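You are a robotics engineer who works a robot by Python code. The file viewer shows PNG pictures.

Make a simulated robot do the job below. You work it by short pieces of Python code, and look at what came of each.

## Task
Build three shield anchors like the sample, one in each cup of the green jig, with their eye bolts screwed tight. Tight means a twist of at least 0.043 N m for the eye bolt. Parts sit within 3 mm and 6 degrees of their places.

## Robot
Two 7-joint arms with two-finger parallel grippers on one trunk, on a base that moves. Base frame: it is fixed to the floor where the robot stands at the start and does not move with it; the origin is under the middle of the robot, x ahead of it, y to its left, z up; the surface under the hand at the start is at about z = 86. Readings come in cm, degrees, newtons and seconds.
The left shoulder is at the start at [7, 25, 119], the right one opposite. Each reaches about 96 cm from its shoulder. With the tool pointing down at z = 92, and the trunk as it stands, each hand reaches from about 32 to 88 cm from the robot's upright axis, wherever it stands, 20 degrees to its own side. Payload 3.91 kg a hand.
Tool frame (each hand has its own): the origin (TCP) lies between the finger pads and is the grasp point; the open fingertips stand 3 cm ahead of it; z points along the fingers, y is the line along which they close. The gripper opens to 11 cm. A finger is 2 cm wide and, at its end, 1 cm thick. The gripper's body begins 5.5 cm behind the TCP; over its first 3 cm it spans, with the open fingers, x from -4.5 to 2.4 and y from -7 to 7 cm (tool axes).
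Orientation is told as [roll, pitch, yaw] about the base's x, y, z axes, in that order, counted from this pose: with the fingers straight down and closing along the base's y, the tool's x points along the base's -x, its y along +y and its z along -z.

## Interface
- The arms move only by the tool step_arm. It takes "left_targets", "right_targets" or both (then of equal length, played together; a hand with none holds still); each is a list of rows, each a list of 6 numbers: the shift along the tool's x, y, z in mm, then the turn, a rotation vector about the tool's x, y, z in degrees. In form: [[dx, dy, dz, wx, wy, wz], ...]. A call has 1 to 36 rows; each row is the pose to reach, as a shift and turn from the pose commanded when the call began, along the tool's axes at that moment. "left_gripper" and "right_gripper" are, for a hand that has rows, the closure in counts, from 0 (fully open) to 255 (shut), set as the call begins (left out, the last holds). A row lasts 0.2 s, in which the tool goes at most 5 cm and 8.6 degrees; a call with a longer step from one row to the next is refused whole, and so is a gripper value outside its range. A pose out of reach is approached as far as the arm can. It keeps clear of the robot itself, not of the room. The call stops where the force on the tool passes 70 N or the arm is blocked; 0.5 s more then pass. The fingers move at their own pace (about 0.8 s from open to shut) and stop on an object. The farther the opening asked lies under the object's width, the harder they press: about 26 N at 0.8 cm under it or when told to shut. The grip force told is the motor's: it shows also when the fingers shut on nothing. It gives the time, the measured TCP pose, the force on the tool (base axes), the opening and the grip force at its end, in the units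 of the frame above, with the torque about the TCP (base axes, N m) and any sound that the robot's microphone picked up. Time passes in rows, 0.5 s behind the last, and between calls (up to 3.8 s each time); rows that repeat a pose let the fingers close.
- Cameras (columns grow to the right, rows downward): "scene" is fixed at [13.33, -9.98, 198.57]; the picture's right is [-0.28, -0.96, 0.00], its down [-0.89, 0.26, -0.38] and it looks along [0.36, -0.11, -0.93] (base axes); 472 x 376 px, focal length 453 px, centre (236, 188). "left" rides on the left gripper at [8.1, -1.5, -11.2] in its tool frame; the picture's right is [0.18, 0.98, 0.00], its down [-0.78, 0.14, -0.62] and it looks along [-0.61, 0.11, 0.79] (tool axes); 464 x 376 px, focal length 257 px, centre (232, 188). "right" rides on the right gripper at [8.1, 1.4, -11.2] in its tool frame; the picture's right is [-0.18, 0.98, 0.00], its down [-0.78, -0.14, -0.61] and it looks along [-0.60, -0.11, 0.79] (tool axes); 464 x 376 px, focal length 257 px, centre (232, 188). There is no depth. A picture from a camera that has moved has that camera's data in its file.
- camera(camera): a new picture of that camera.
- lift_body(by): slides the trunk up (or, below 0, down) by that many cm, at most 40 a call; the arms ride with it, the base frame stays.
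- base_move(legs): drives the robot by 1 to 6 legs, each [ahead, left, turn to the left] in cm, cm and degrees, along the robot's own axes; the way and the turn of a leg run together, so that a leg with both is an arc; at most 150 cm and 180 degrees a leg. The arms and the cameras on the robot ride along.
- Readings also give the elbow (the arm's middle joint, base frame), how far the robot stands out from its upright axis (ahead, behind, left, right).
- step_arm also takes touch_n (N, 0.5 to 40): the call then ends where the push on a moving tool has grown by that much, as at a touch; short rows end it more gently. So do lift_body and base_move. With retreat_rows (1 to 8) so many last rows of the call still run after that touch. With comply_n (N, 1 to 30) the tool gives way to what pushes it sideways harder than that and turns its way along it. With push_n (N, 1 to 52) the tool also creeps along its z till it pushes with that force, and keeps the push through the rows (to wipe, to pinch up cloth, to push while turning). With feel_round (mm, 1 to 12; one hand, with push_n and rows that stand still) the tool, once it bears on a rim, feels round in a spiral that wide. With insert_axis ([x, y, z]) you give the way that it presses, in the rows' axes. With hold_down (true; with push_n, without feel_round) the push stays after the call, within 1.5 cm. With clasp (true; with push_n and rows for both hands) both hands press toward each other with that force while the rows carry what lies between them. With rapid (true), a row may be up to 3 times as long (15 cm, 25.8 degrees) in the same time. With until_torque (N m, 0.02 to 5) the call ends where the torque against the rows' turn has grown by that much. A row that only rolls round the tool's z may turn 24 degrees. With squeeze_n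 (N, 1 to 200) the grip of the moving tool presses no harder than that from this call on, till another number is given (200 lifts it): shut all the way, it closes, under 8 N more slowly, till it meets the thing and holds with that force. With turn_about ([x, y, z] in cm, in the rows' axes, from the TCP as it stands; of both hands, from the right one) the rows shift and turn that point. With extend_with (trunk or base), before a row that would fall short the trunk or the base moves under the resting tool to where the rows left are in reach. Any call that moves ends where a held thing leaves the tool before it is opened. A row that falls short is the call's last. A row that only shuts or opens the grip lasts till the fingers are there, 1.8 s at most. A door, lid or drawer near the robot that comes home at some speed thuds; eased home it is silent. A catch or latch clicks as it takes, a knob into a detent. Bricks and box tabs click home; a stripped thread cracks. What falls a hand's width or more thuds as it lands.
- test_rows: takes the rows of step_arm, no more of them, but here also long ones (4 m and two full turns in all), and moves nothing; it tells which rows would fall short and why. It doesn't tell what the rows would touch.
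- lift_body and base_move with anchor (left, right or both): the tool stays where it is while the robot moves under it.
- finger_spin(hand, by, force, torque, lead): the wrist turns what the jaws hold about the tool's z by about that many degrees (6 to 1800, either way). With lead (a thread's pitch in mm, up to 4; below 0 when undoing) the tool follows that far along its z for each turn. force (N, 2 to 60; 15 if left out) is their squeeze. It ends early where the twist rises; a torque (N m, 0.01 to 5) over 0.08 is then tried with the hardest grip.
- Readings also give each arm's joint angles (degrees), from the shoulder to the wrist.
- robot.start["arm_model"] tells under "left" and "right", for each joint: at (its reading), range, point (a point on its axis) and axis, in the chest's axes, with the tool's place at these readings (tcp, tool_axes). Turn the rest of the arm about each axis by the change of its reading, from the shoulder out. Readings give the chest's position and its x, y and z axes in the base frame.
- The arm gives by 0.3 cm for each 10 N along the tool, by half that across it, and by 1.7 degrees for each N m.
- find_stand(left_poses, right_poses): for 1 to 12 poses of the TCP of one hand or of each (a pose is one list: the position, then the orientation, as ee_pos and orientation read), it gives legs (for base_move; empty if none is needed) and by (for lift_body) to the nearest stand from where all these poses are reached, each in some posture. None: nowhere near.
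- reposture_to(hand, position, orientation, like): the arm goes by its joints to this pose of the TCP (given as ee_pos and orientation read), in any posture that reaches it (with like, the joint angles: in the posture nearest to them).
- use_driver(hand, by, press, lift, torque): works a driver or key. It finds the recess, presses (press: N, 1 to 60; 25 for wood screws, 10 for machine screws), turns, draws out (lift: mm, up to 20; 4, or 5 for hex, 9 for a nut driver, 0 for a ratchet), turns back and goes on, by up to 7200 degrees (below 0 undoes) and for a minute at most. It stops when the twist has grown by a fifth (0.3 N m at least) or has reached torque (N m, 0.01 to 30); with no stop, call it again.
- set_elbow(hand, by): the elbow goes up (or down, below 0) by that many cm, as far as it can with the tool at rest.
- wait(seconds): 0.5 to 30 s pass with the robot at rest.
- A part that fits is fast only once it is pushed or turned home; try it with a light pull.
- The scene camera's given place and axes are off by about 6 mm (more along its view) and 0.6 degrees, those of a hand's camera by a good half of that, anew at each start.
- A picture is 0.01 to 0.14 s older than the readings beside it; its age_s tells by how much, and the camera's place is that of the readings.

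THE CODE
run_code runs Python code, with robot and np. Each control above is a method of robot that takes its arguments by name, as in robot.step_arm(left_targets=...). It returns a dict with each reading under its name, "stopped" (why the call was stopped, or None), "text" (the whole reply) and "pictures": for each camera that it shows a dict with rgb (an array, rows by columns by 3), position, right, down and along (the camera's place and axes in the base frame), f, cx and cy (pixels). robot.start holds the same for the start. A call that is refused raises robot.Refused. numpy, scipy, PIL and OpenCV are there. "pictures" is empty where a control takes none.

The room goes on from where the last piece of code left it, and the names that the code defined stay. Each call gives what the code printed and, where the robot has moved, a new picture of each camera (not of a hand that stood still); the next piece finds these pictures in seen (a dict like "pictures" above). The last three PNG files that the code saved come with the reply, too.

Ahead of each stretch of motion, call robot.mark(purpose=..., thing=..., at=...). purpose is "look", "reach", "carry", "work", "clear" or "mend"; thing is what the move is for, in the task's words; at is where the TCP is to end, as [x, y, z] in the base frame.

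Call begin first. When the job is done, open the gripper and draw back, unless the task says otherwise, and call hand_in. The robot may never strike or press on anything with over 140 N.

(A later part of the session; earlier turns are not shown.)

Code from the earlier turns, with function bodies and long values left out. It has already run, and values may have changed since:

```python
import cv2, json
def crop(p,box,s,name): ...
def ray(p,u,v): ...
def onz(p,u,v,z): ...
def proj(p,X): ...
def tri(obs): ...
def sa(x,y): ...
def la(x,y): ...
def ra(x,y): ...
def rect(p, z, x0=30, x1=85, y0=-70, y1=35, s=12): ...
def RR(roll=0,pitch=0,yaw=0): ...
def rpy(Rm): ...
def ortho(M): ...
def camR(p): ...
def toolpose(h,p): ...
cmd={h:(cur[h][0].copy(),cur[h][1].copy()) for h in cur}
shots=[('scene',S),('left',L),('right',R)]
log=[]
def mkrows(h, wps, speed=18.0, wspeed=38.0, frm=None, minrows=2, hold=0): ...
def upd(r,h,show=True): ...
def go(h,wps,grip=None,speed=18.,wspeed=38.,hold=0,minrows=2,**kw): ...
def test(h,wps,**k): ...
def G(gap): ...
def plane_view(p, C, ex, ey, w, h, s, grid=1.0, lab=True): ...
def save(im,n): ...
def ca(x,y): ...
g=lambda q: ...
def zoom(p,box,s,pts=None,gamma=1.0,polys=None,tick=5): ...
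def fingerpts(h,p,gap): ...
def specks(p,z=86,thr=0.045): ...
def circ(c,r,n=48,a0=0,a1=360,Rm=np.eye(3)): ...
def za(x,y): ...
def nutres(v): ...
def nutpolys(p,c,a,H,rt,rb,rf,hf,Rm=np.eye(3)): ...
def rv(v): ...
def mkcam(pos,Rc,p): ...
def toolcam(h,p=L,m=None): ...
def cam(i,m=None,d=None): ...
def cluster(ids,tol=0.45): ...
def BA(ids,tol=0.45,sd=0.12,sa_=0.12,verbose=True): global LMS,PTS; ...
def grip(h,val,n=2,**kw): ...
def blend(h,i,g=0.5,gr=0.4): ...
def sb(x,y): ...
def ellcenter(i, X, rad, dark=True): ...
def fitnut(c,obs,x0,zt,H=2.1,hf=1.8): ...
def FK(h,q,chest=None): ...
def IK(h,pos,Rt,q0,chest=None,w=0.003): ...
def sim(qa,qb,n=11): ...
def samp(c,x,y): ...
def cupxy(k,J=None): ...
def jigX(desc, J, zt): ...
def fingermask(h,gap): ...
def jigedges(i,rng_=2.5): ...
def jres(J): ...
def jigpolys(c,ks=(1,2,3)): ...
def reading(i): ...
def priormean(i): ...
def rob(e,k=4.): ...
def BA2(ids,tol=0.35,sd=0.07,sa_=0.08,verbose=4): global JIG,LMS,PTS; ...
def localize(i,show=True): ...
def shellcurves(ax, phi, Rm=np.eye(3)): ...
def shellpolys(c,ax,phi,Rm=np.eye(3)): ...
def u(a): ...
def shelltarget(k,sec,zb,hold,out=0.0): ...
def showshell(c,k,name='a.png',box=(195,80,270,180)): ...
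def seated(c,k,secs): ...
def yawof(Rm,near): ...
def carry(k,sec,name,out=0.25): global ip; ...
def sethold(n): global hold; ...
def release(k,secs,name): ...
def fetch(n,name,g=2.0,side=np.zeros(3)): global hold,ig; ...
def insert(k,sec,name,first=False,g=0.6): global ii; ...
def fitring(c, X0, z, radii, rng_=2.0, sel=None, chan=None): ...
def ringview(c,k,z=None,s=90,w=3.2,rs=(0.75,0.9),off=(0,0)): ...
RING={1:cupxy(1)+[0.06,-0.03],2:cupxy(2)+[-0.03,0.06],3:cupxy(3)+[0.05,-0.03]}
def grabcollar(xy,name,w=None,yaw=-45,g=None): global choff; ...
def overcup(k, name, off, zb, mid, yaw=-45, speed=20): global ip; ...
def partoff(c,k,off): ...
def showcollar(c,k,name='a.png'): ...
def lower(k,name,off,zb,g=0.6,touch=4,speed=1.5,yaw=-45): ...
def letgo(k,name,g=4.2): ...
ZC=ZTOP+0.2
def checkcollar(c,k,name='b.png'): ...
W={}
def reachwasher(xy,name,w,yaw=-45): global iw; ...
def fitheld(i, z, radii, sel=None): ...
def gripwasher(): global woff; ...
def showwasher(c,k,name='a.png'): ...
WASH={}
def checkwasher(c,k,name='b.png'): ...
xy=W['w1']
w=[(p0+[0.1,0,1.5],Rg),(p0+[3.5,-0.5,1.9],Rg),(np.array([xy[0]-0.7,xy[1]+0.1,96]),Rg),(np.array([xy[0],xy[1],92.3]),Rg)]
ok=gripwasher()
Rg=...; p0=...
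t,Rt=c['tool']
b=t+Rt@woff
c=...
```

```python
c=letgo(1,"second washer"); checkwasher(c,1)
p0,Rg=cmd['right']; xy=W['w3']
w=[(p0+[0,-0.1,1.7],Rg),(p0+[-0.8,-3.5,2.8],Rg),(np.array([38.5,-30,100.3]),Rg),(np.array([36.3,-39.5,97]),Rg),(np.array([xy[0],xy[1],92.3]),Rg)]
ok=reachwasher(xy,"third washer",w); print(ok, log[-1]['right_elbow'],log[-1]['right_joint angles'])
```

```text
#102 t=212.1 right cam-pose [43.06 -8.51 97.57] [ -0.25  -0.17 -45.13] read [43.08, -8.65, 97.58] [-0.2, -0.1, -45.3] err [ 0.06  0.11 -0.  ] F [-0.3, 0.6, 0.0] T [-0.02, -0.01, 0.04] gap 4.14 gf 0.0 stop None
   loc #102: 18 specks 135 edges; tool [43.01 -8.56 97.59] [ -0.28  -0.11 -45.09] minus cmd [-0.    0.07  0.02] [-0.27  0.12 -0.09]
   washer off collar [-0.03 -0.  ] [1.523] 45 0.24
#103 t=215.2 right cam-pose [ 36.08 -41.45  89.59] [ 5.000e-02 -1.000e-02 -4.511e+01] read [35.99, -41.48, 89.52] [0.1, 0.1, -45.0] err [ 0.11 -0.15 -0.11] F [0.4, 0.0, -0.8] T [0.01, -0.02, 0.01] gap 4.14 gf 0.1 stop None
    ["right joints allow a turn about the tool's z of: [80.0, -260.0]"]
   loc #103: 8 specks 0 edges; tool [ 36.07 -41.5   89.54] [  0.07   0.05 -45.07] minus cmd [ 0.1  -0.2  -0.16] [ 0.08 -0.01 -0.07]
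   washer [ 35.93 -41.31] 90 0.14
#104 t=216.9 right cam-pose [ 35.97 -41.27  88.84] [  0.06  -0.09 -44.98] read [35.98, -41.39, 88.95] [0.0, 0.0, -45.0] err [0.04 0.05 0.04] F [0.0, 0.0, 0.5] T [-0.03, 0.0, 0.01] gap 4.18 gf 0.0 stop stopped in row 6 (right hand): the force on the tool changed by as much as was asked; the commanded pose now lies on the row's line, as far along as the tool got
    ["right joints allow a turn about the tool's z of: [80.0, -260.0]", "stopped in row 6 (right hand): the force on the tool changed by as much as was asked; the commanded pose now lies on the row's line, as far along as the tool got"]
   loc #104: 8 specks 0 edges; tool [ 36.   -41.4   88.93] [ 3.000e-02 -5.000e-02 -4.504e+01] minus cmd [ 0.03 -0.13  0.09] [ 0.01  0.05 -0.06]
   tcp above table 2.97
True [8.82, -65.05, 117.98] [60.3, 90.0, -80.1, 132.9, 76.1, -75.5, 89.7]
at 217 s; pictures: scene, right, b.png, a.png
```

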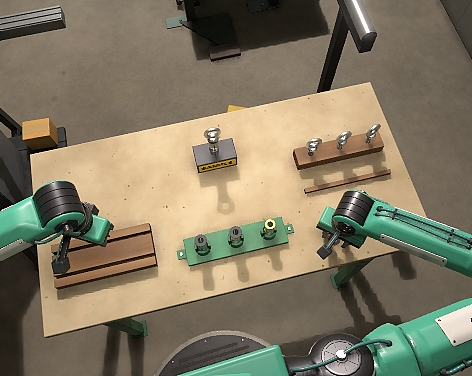

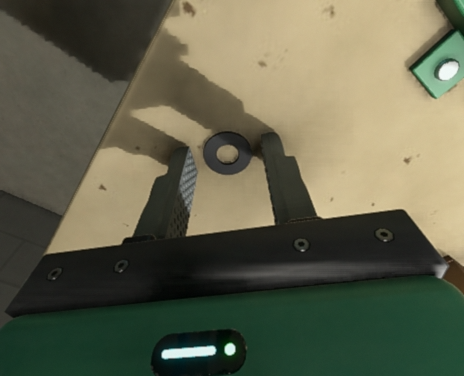

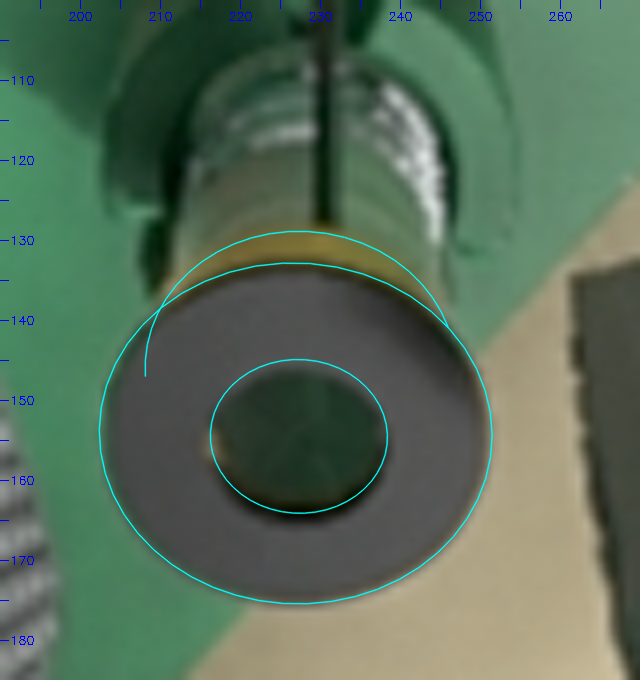

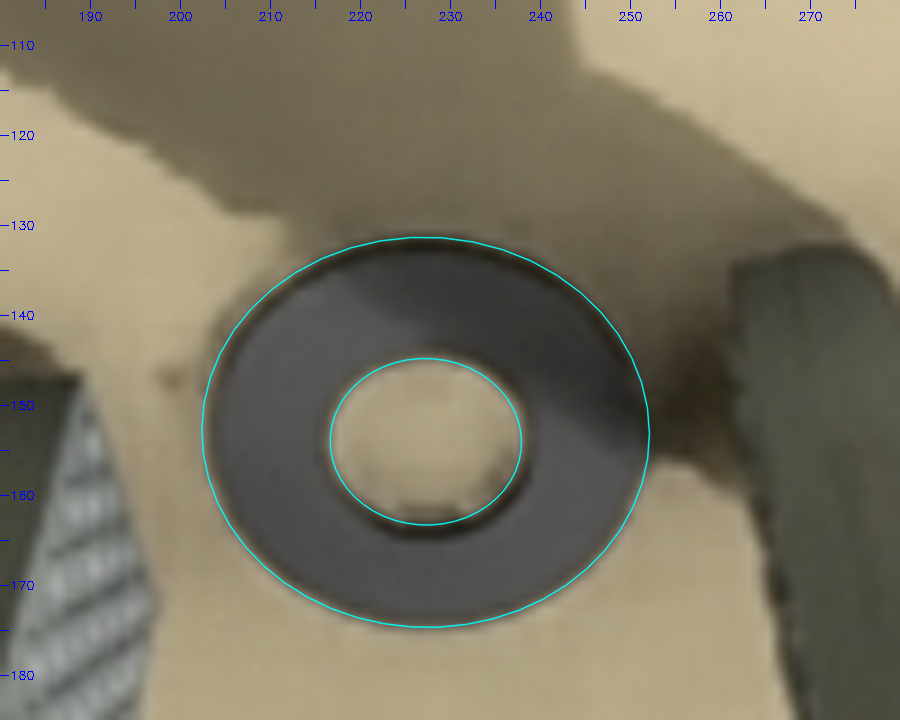

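```python
ok=gripwasher(); print(ok)
if ok:
    p0,Rg=cmd['right'][0],RR(0,0,-45)
    c=overcup(3,"third washer",woff,ZC+0.9,lambda t:[(p0+[0.2,0.4,4],Rg),(np.array([38.6,-34.5,98.8]),Rg),(t+[-1,-2.6,1.3],Rg)],speed=16)
    showwasher(c,3)
```

```text
#105 t=218.3 right cam-pose [ 35.94 -41.22  88.84] [ 1.600e-01 -4.000e-02 -4.496e+01] read [35.94, -41.34, 88.96] [0.1, 0.1, -45.0] err [ 0.01  0.09 -0.09] F [0.7, 0.2, -0.4] T [0.03, -0.01, 0.02] gap 2.86 gf 10.2 stop None
   loc #105: 8 specks 0 edges; tool [ 35.97 -41.35  88.94] [ 1.300e-01  3.000e-02 -4.502e+01] minus cmd [ 0.03 -0.03  0.02] [ 0.11 -0.07 -0.02]
   washer in hand [-0.13 -0.01  3.01] [0.65 1.53] 68 0.2
True
#106 t=220.6 right cam-pose [ 41.86 -25.41  98.42] [ 2.000e-02 -2.000e-02 -4.507e+01] read [41.84, -25.45, 98.6] [0.1, 0.0, -45.0] err [-0.25  0.18  0.02] F [0.4, 0.3, -0.1] T [0.01, -0.05, 0.02] gap 2.86 gf 10.3 stop None
    ["right joints allow a turn about the tool's z of: [50.0, -280.0]"]
   loc #106: 8 specks 109 edges; tool [ 41.83 -25.41  98.55] [ 3.000e-02  0.000e+00 -4.504e+01] minus cmd [-0.28  0.18  0.15] [ 0.02 -0.02 -0.04]
    [27.26, -59.25, 112.68] [72.0, 61.2, -71.1, 133.1, 85.6, -97.9, 115.2]
   washer in hand now [-0.14 -0.01] [0.64 1.53] 68 0.14
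   part off ring (tool x,y) [ 0.33 -0.06] bottom above shell tops 1.25
at 221 s; pictures: scene, right, a.png
```

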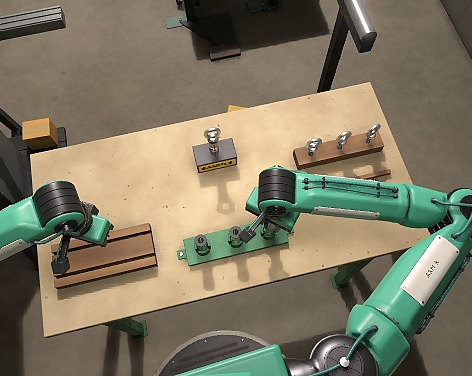

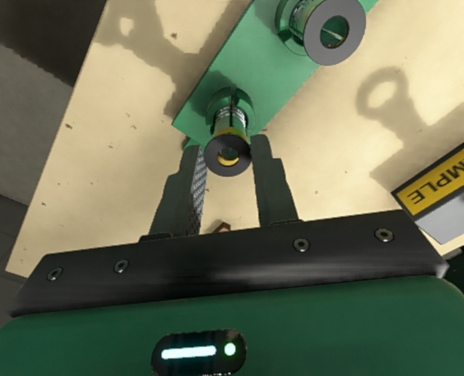

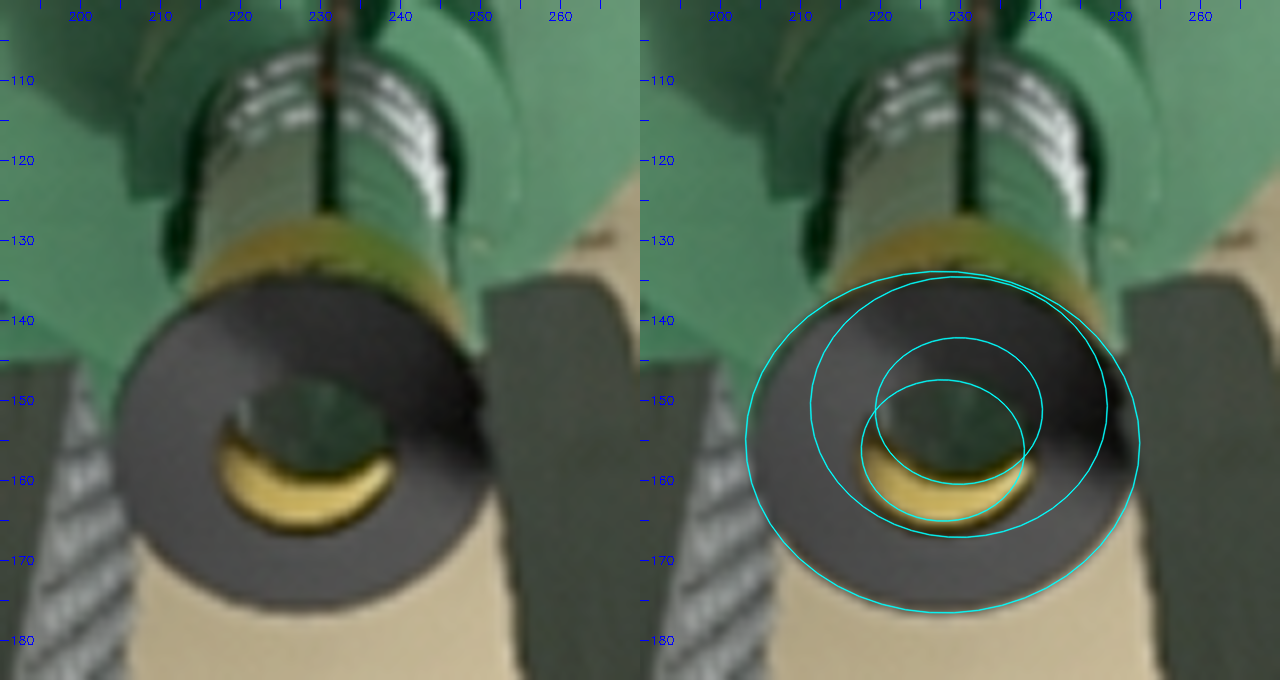

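```python
woff[0]-=0.03
c=lower(3,"third washer",woff,ZC+0.02,g=0.8,touch=3,speed=1.2); showwasher(c,3)
t,Rt=c['tool']; b=t+Rt@woff
if np.linalg.norm(b[:2]-RING[3])<0.1 and b[2]<ZC+0.2:
    c=letgo(3,"third washer"); checkwasher(c,3)
```

```text
#107 t=222.3 right cam-pose [ 42.23 -25.62  97.44] [ 1.300e-01  3.000e-02 -4.502e+01] read [42.29, -25.66, 97.58] [0.1, 0.0, -45.0] err [ 0.15 -0.05 -0.08] F [-0.2, 0.0, 0.7] T [-0.03, 0.02, -0.04] gap 2.86 gf 10.4 stop None
    ["right joints allow a turn about the tool's z of: [60.0, -280.0]"]
   loc #107: 11 specks 101 edges; tool [ 42.24 -25.66  97.52] [ 9.000e-02  3.000e-02 -4.501e+01] minus cmd [ 0.15 -0.09 -0.  ] [ 0.08 -0.04 -0.01]
   washer in hand now [-0.16  0.01] [0.7  1.53] 66 0.37
   part off ring (tool x,y) [-0.17  0.05] bottom above shell tops 0.22
at 222 s; pictures: scene, right, a.png
```

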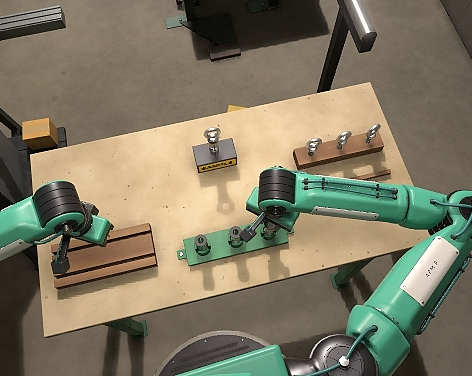

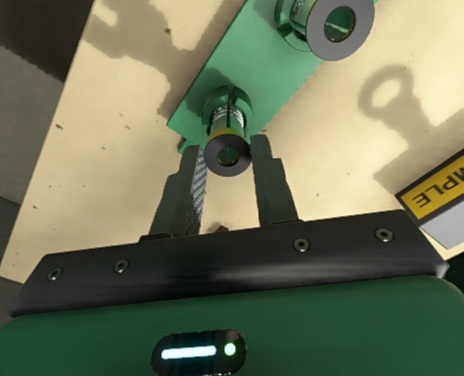

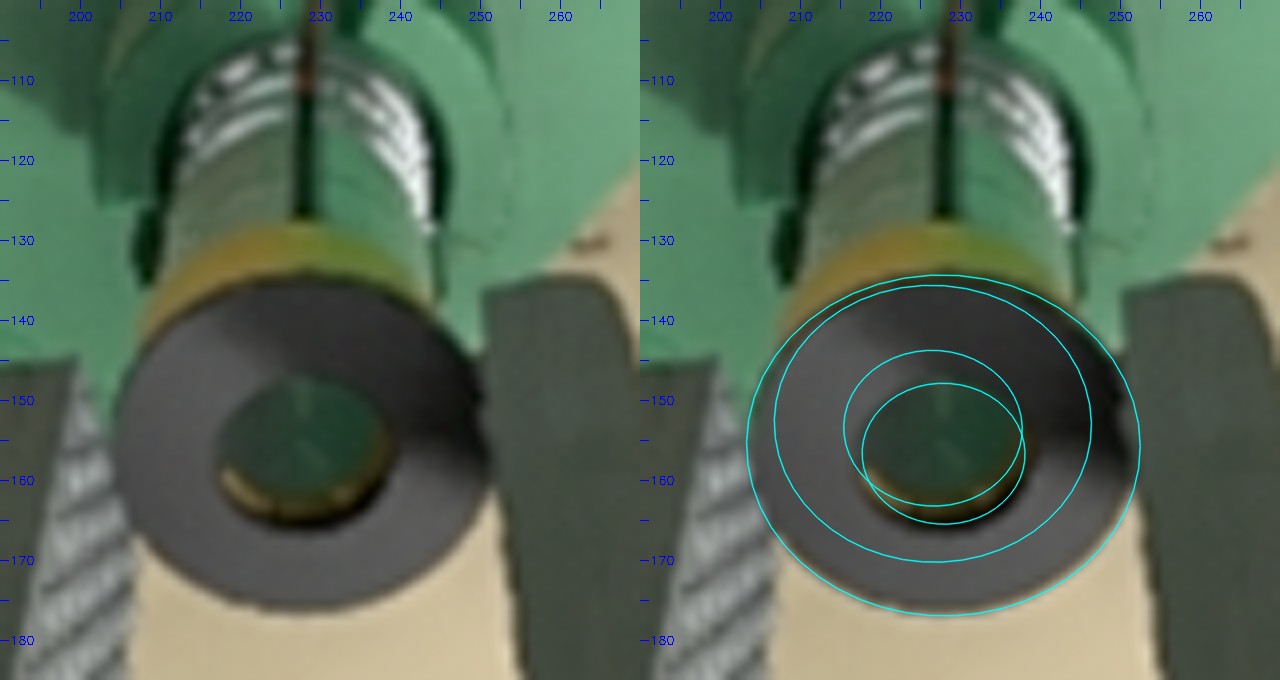

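```python
blend('right',107,0.7,0.3); Rg=RR(0,0,-45); woff[0]+=0.01
tgt=np.array([*RING[3],ZC+0.05])-Rg@woff
robot.mark(purpose="carry",thing="third washer",at=tgt.round(1).tolist())
r=go('right',[(tgt,Rg)],speed=1); c=localize(len(shots)-1); showwasher(c,3)
t,Rt=c['tool']; b=t+Rt@woff
if np.linalg.norm(b[:2]-RING[3])<0.1:
    c=letgo(3,"third washer"); checkwasher(c,3)
```

```text
#108 t=223.3 right cam-pose [ 42.16 -25.6   97.4 ] [ 1.000e-02 -0.000e+00 -4.493e+01] read [42.2, -25.56, 97.53] [0.1, 0.0, -45.0] err [ 0.07 -0.02 -0.15] F [0.5, -1.2, -0.4] T [-0.01, -0.01, -0.02] gap 2.86 gf 10.3 stop None
    ["right joints allow a turn about the tool's z of: [60.0, -280.0]"]
   loc #108: 8 specks 112 edges; tool [ 42.1  -25.56  97.53] [ 7.0e-02 -2.0e-02 -4.5e+01] minus cmd [ 0.01  0.02 -0.02] [ 0.04 -0.06  0.  ]
   washer in hand now [-0.19 -0.02] [0.69 1.5 ] 71 0.27
   part off ring (tool x,y) [0.   0.03] bottom above shell tops 0.23
#109 t=223.9 right cam-pose [ 42.17 -25.61  97.4 ] [-3.000e-02  6.000e-02 -4.493e+01] read [42.21, -25.57, 97.54] [0.1, 0.1, -45.0] err [ 0.08 -0.04 -0.15] F [0.5, -0.7, 0.2] T [0.0, -0.03, -0.01] gap 4.16 gf 0.0 stop None
   loc #109: 9 specks 111 edges; tool [ 42.13 -25.56  97.55] [ 2.000e-02  7.000e-02 -4.499e+01] minus cmd [ 0.04  0.01 -0.01] [0.07 0.04 0.01]
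   washer off collar [0.02 0.03] [1.526] 45 0.21
at 224 s; pictures: scene, right, a.png, b.png
```

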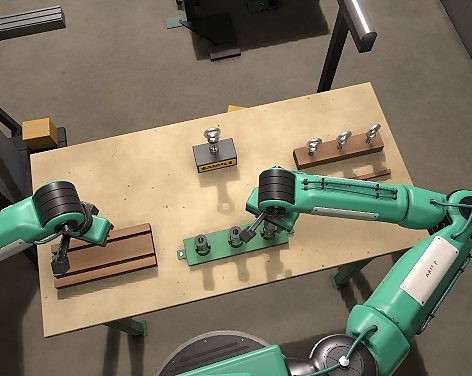

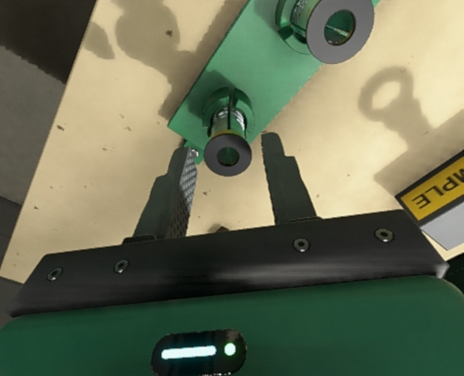

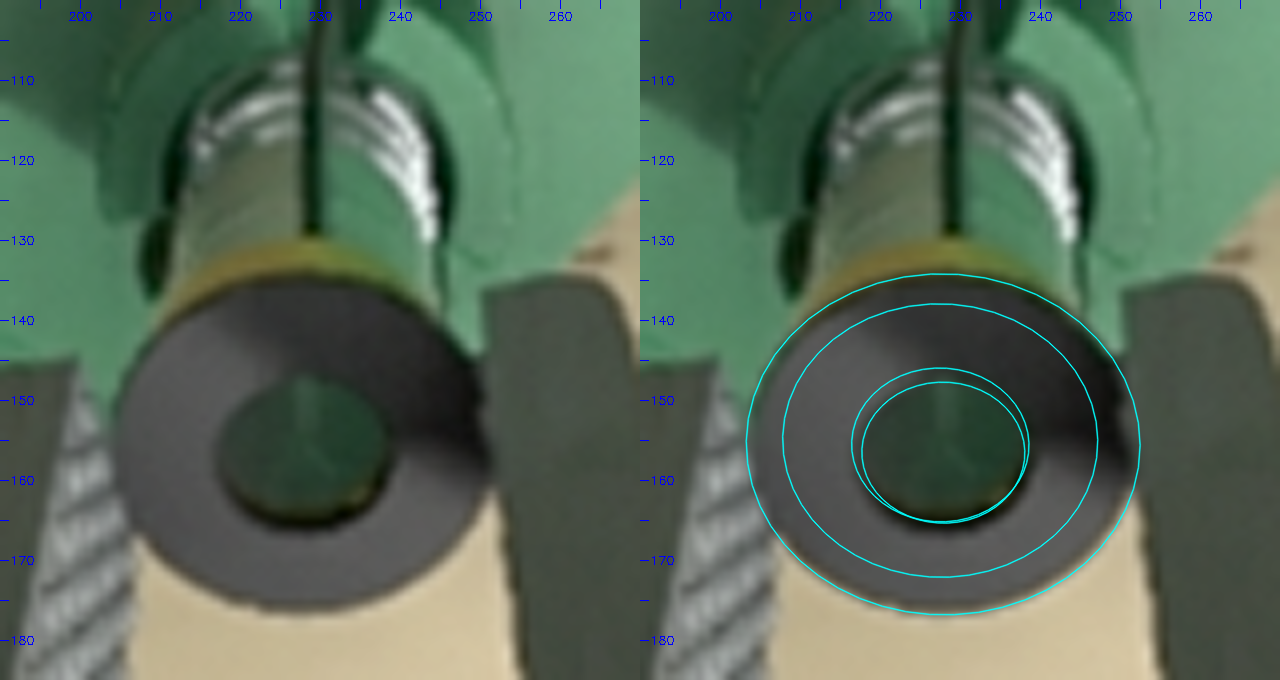

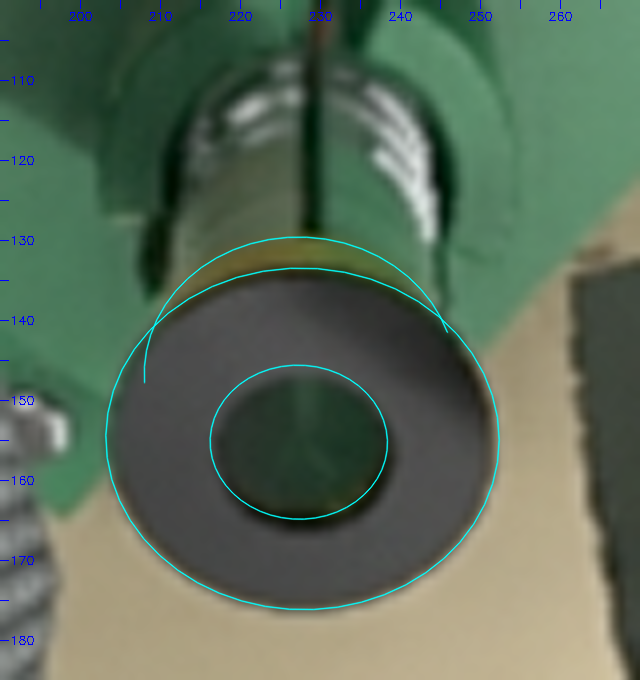

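```python
BOLT=dict(Rr=1.72,rw=0.5,zc=95.5,zcol=92.4,rc=1.25,rs=0.6,tip=86.3)
def boltmask_poly(c,C,th,Rm=np.eye(3),B=None):
    # outline of the eye (spheres along the ring), collar and shank; C = eye centre, th = direction of the eye's plane
    B=B or BOLT; C=np.array(C,float); s=8; m=np.zeros((376*s,464*s+64),np.uint8)
    for a in np.arange(0,360,3):
        X=C+Rm@(B['Rr']*(np.cos(np.radians(a))*u(th)+np.array([0,0,np.sin(np.radians(a))])))
        d=X-c['position']; d/=np.linalg.norm(d); e1=np.cross(d,[0,0,1.]); e1/=np.linalg.norm(e1); e2=np.cross(d,e1)
        q=proj(c,X+B['rw']*(np.outer(np.cos(np.linspace(0,6.28,20)),e1)+np.outer(np.sin(np.linspace(0,6.28,20)),e2)))
        cv2.fillConvexPoly(m,np.round(q*s-.5).astype(np.int32),1)
    out=[(k[:,0]+.5)/s for k in cv2.findContours(m,cv2.RETR_LIST,cv2.CHAIN_APPROX_SIMPLE)[0]]
    out=[np.vstack([o,o[:1]]) for o in out]
    z=lambda zz:C+Rm@[0,0,zz-B['zc']]
    return out+[proj(c,circ(z(B['zcol']),B['rc'],Rm=Rm)),proj(c,circ(z(89.0),B['rs'],Rm=Rm)),proj(c,circ(z(B['tip']),B['rs'],Rm=Rm))]
c2=cam(2); c0=cam(0); cs=dict(c0); cs['rgb']=seen['scene']['rgb']
BP={1:[59.3,-43.0,87],2:[58.88,-51.0,80],3:[58.45,-59.0,110]}
save(np.hstack([plane_view(c2,[*BP[k][:2],95.5],[0,-1,0],[1,0,0],6,9,70) for k in(1,2,3)]),'a.png')
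save(zoom(c2,(190,130,330,190),10,polys=sum([boltmask_poly(c2,[*BP[k][:2],95.5],BP[k][2]) for k in BP],[])),'b.png')
save(zoom(cs,(298,115,390,162),15,polys=sum([boltmask_poly(cs,[*BP[k][:2],95.5],BP[k][2])[:2] for k in BP],[])),'c.png')
```

```text
at 224 s; pictures: a.png, b.png, c.png
```

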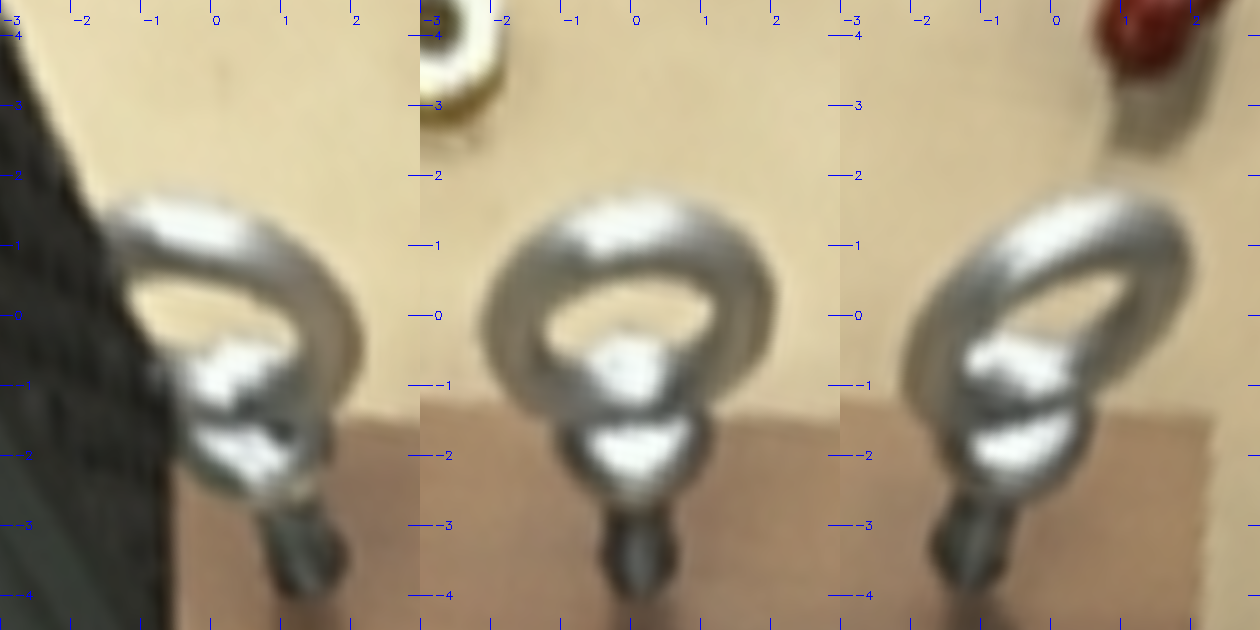

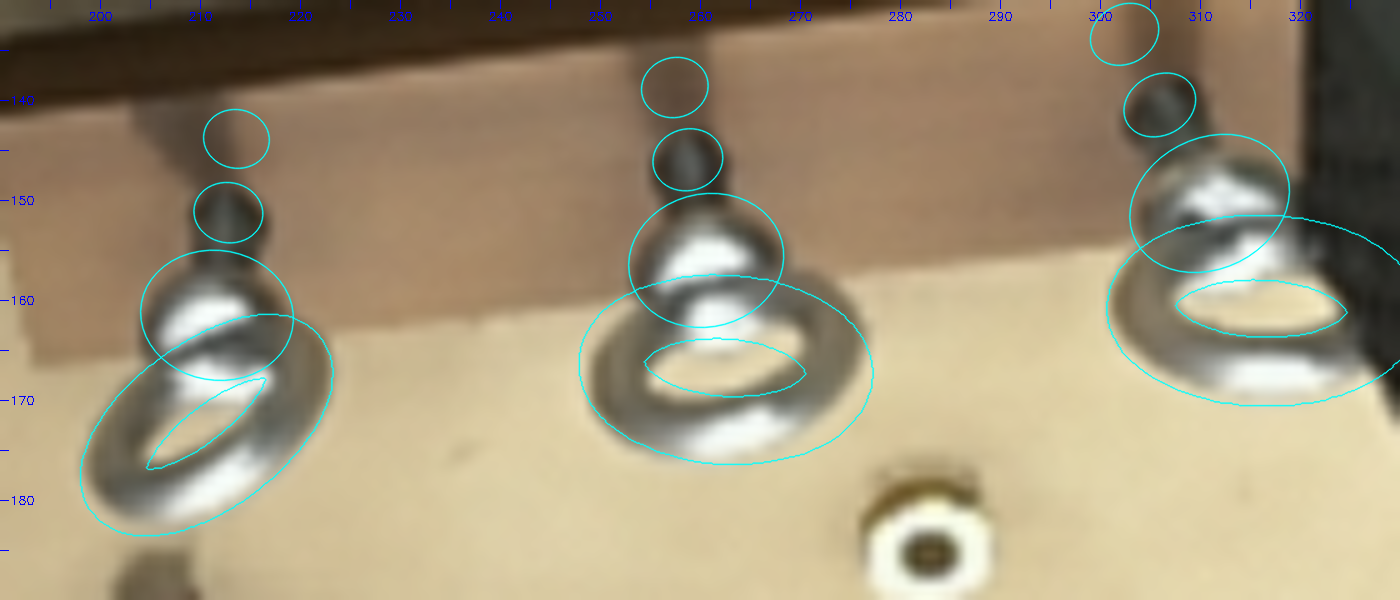

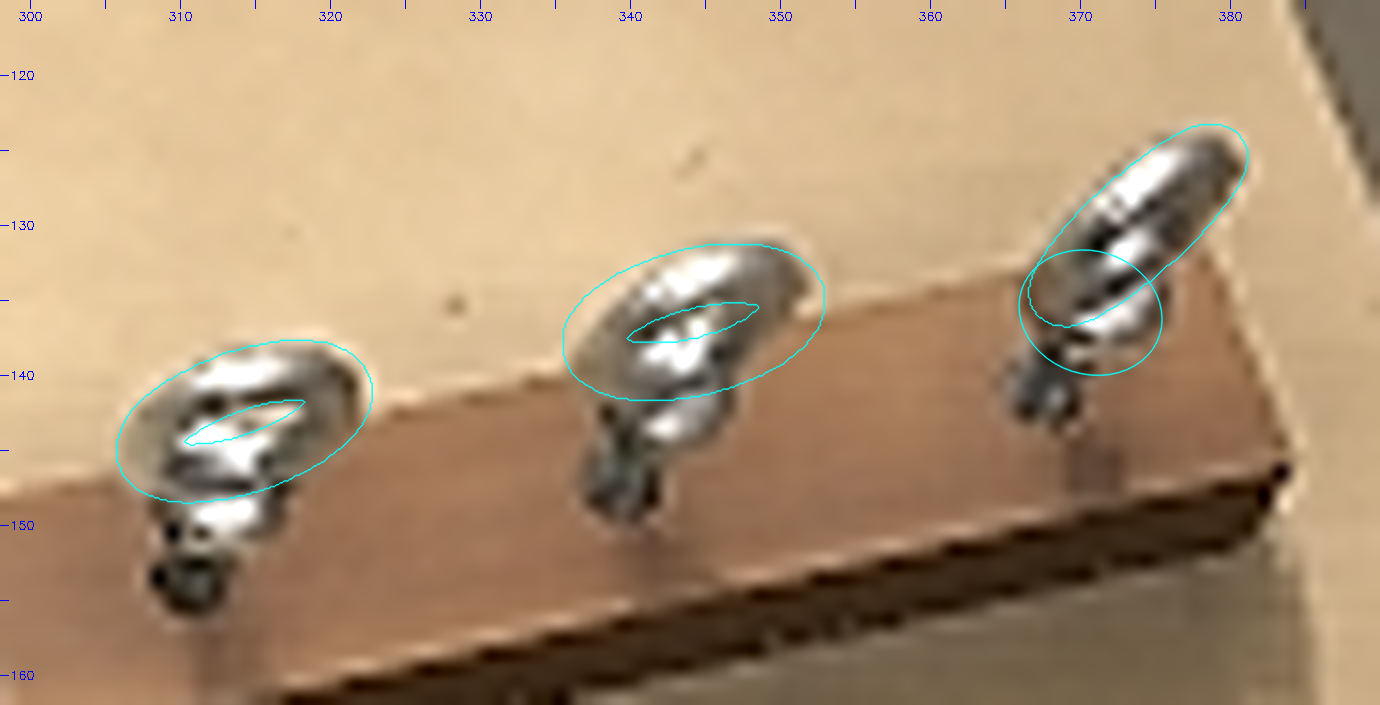

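```python
print(BOLT, BP, RING, WASH)
print(cmd['right'][0], rpy(cmd['right'][1]))
print(len(shots), len(log))
print(seen.keys())
```

```text
{'Rr': 1.72, 'rw': 0.5, 'zc': 95.5, 'zcol': 92.4, 'rc': 1.25, 'rs': 0.6, 'tip': 86.3} {1: [59.3, -43.0, 87], 2: [58.88, -51.0, 80], 3: [58.45, -59.0, 110]} {1: array([43.05389965, -8.67561198]), 2: array([ 42.63066111, -17.13860472]), 3: array([ 42.19367388, -25.6873027 ])} {2: array([ 42.63214066, -17.21275665]), 1: array([43.02736341, -8.67669944]), 3: array([ 42.20925906, -25.65525542])}
[ 42.10679385 -25.5710394   97.55123299] [ 6.33231940e-03  2.24635168e-02 -4.49955516e+01]
110 107
dict_keys(['scene', 'right', 'left'])
at 224 s; pictures: none, as the robot has not moved
```

```python
sc=robot.camera(camera='scene')['pictures']['scene']
save(cv2.resize(sc['rgb'],None,fx=2.4,fy=2.4,interpolation=cv2.INTER_CUBIC),'sc.png')
# which shots show the bolts / sample best
for name,X in (('bolt1',[59.3,-43,95.5]),('bolt3',[58.45,-59,95.5]),('sample',[66.55,-18.33,100])):
    L_=[]
    for i,(h,p) in enumerate(shots):
        c=cam(i); d=np.array(X)-c['position']; 
        if d@c['along']<=0: continue
        q=proj(c,X)
        if 10<q[0]<454 and 10<q[1]<366: L_.append((round(float(np.linalg.norm(d)),1),i,h,q.round(0).tolist()))
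    print(name,sorted(L_)[:10])
```

```text
bolt1 [(22.6, 11, 'right', [141.0, 317.0]), (33.0, 21, 'right', [340.0, 358.0]), (34.6, 89, 'right', [267.0, 344.0]), (34.6, 90, 'right', [267.0, 344.0]), (34.7, 40, 'left', [139.0, 329.0]), (34.7, 107, 'right', [266.0, 338.0]), (34.8, 39, 'left', [140.0, 328.0]), (34.9, 38, 'left', [143.0, 324.0]), (34.9, 108, 'right', [266.0, 339.0]), (34.9, 109, 'right', [266.0, 339.0])]
bolt3 [(35.9, 11, 'right', [21.0, 362.0]), (39.8, 2, 'right', [211.0, 172.0]), (45.9, 38, 'left', [33.0, 343.0]), (45.9, 40, 'left', [29.0, 348.0]), (46.0, 39, 'left', [30.0, 347.0]), (46.4, 37, 'left', [37.0, 332.0]), (49.3, 17, 'right', [212.0, 304.0]), (123.2, 0, 'scene', [374.0, 130.0])]
sample [(18.3, 3, 'left', [215.0, 229.0]), (32.0, 57, 'left', [64.0, 353.0]), (32.9, 38, 'left', [395.0, 359.0]), (32.9, 56, 'left', [298.0, 356.0]), (33.1, 37, 'left', [386.0, 345.0]), (33.1, 53, 'left', [298.0, 356.0]), (38.0, 1, 'left', [85.0, 201.0]), (47.1, 74, 'left', [83.0, 324.0]), (112.8, 0, 'scene', [213.0, 135.0])]
at 224 s; pictures: sc.png
```

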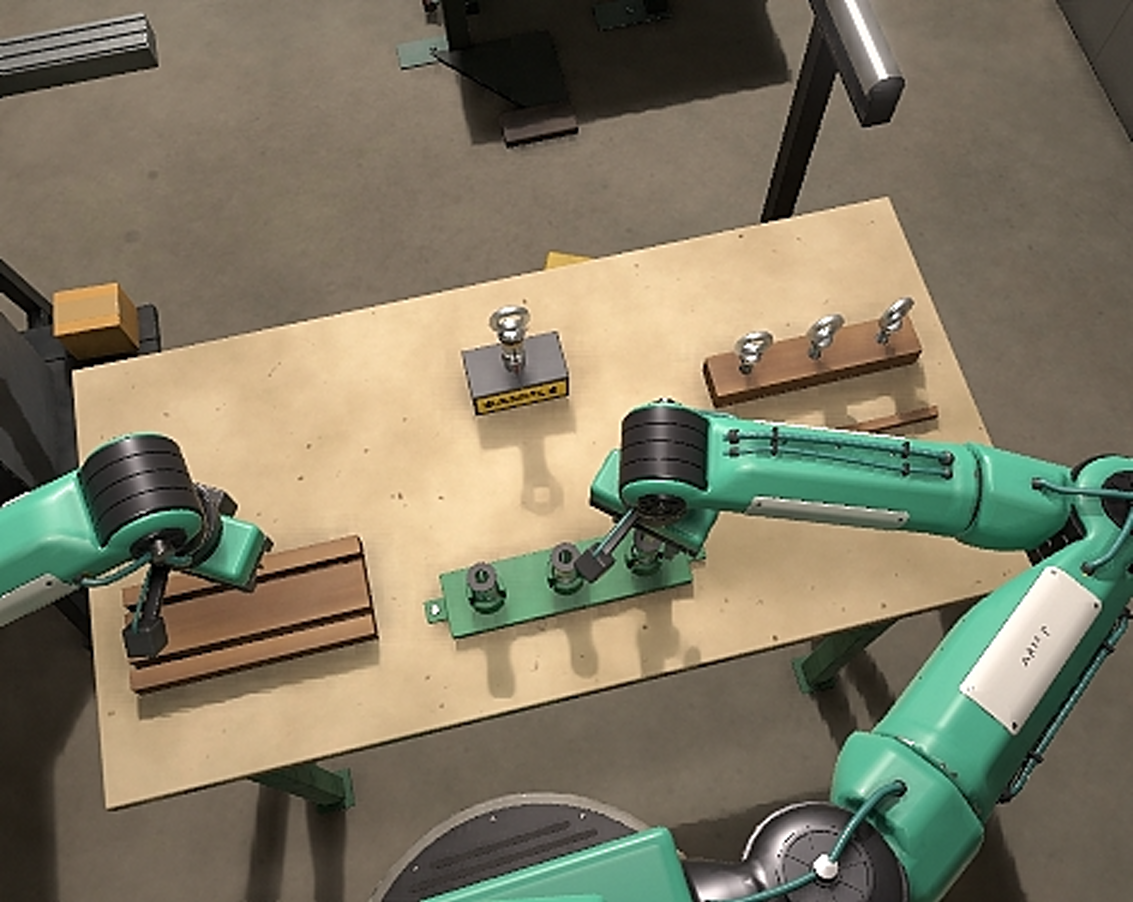

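```python
c=cam(3); save(zoom(c,(150,150,290,360),5,gamma=0.8),'a.png')
c=cam(11); save(zoom(c,(0,200,260,376),4,gamma=0.8),'b.png')
c=cam(2); save(zoom(c,(120,110,330,260),5,gamma=0.8),'c.png')
print(cam(3)['position'],cam(11)['position'],cam(2)['position'])
```

```text
[ 50.63666869 -11.26248287 105.75718884] [ 47.60371693 -26.0253652  104.77845161] [ 37.03999332 -51.87003232 128.32913916]
at 224 s; pictures: a.png, b.png, c.png
```

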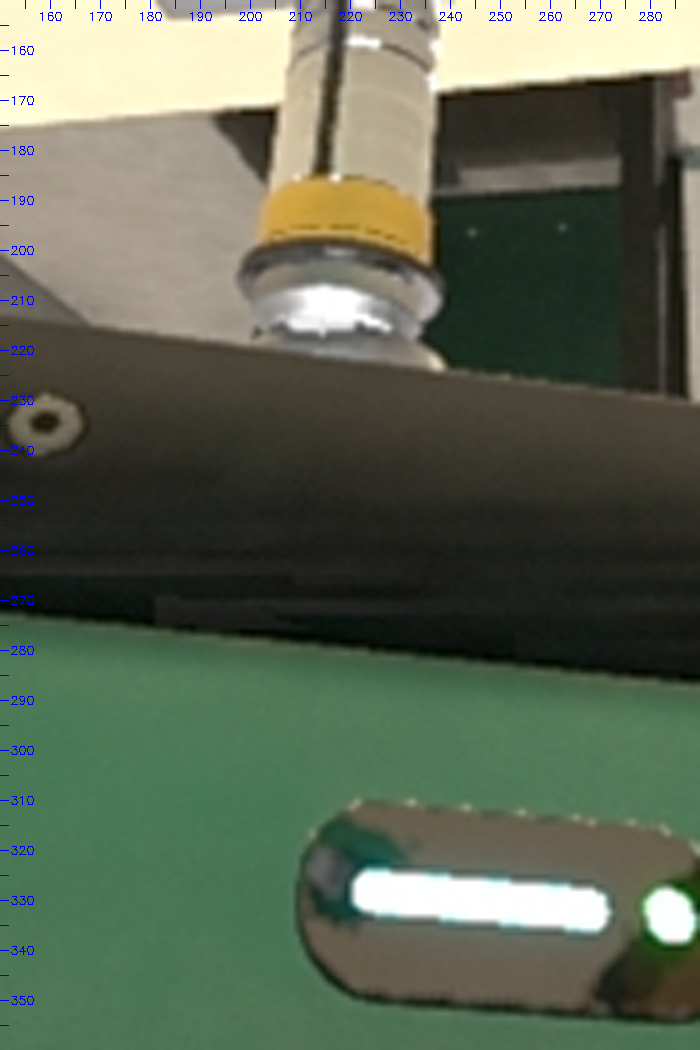

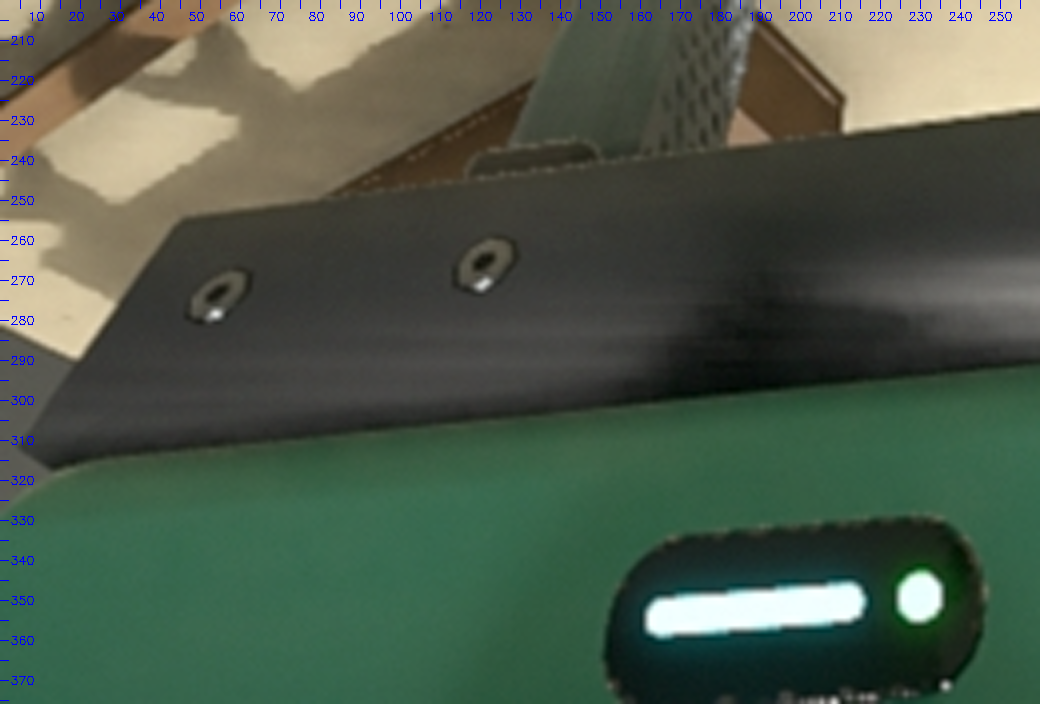

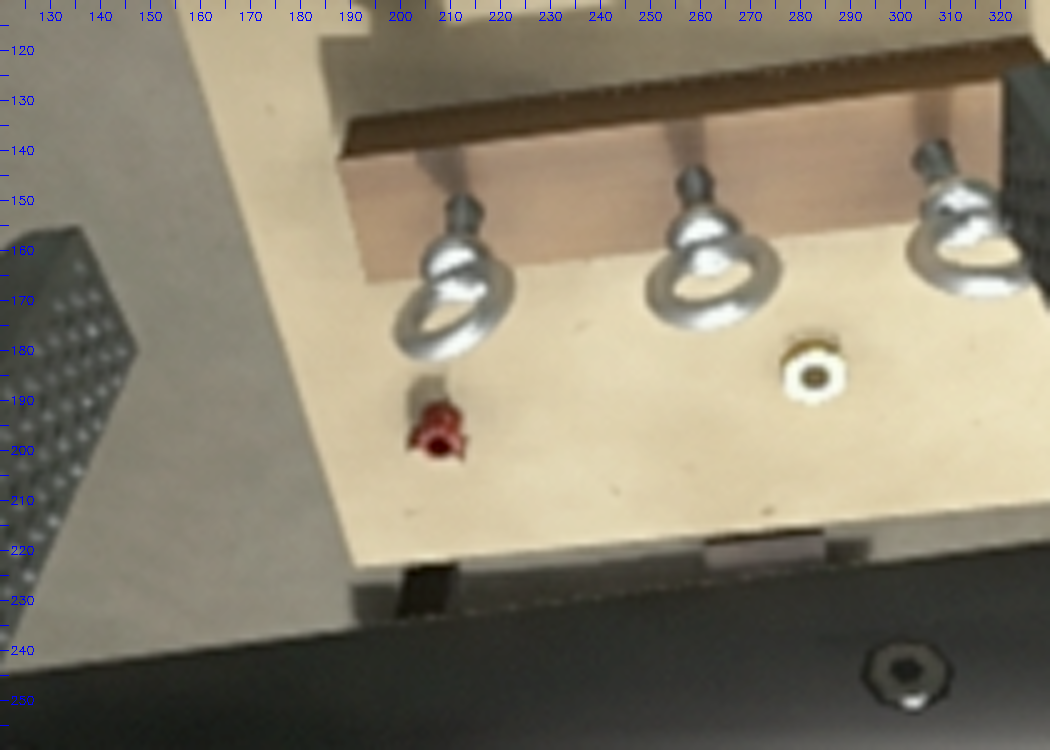

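```python
o1,d1=ray(cam(0),322,90); o2,d2=ray(cam(2),206,227)
A=np.array([d1[:2],-d2[:2]]).T; s=np.linalg.solve(A,(o2-o1)[:2]); P=o1+s[0]*d1; print('post',P,o2+s[1]*d2)
o,d=ray(cam(0),345,20); t=np.linalg.norm(P[:2]-o[:2])/np.linalg.norm(d[:2]); top=o+t*d; print('top',top,'bar end',onz(cam(0),367,48,top[2]))
for k,j in enumerate(robot.start['arm_model']['right']['joints'] if 'joints' in robot.start['arm_model']['right'] else []): print(k,j['range'])
p0,Rs=cmd['right']
Rg=RR(0,0,87)
w=[(p0+[0,0,2.5],Rs),(p0+[3,-3,5.0],RR(0,0,-25)),(np.array([56,-39.7,102.6]),RR(0,0,70)),(np.array([59.3,-43.0,101.8]),Rg)]
print(len(mkrows('right',w,speed=18,wspeed=42)),test('right',w,speed=18,wspeed=42))
print(log[-1]['text'])
```

```text
post [112.5908484  -76.40412194  29.62787326] [112.5908484  -76.40412194  53.25597544]
top [112.02302828 -77.24656788  72.87590406] bar end [ 98.55016871 -79.94397503  72.87590406]
19 every row is in reach
time: 223.9
left_ee_pos: [47.14, 13.14, 105.9]
left_orientation: [0.0, 0.0, -32.9]
left_force: [-0.2, 0.7, -0.7]
left_mean force: [-0.05, 0.23, 0.33]
left_ft_torque: [0.0, -0.01, -0.02]
left_finger_gap: 2.01
left_grasp_force: 0.1
left_joint angles: [92.4, 39.7, -81.9, 120.2, -83.6, 97.4, -131.9]
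left_elbow: [38.92, 49.21, 120.26]
right_ee_pos: [42.21, -25.57, 97.54]
right_orientation: [0.1, 0.1, -45.0]
right_force: [0.5, -0.7, 0.2]
right_mean force: [0.06, -0.29, -0.24]
right_ft_torque: [0.0, -0.03, -0.01]
right_finger_gap: 4.16
right_grasp_force: 0.0
right_joint angles: [70.8, 61.3, -71.6, 132.5, 84.1, -97.0, 114.3]
right_elbow: [27.03, -59.24, 112.44]
right joints allow a turn about the tool's z of: [60.0, -280.0]
trunk travel left (down, up): [-62.0, 32.0]
robot x, y, heading: [0.06, 0.17, -0.1]
stands out: [52.1, 29.0, 56.2, 66.6]
chest position: [0.3, -0.01, 118.56]
chest axes: [[1.0, 0.0, -0.0035], [0.0, 1.0, 0.0005], [0.0035, -0.0005, 1.0]]
at 224 s; pictures: scene
```

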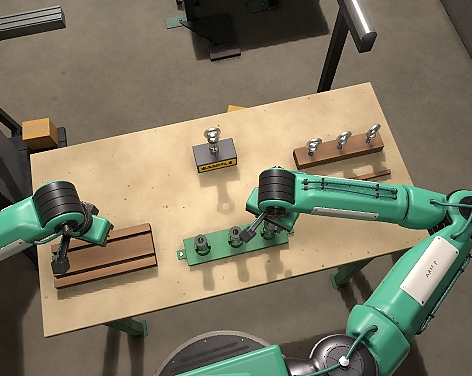

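```python
robot.mark(purpose="reach",thing="eye bolt",at=[59.3,-43.0,101.8])
r=go('right',w,speed=18,wspeed=42,hold=1); i=len(shots)-1; c=localize(i); ib=i
print(r['right_joint angles'],r['right_elbow'],[l for l in r['text'].split('\n') if 'allow' in l])
pl=[]
for k in (1,2,3): pl+=boltmask_poly(c,[*BP[k][:2],95.5],BP[k][2])
save(zoom(c,(0,0,464,376),2,gamma=0.8,tick=20),'a.png')
q=proj(c,[59.3,-43,94]).astype(int)
box=(q[0]-70,max(q[1]-90,0),q[0]+70,q[1]+70)
save(np.hstack([zoom(c,box,5,gamma=0.8),zoom(c,box,5,gamma=0.8,polys=pl)]),'b.png')
```

```text
#110 t=228.3 right cam-pose [ 59.43 -43.11 101.75] [-0.23 -0.1  87.15] read [59.52, -43.13, 101.9] [-0.2, 0.0, 87.2] err [ 0.13 -0.11 -0.05] F [-0.1, -0.8, -0.3] T [-0.01, -0.03, 0.01] gap 4.16 gf 0.0 stop None
    ["right joints allow a turn about the tool's z of: [230.0, -110.0]"]
   loc #110: 11 specks 40 edges; tool [ 59.49 -43.1  101.85] [-2.900e-01  1.000e-02  8.723e+01] minus cmd [ 0.19 -0.1   0.05] [-0.03 -0.29  0.23]
[79.7, 63.2, -71.7, 95.0, 85.8, -99.1, -56.5] [26.43, -59.86, 115.29] ["right joints allow a turn about the tool's z of: [230.0, -110.0]"]
at 228 s; pictures: scene, right, a.png, b.png
```

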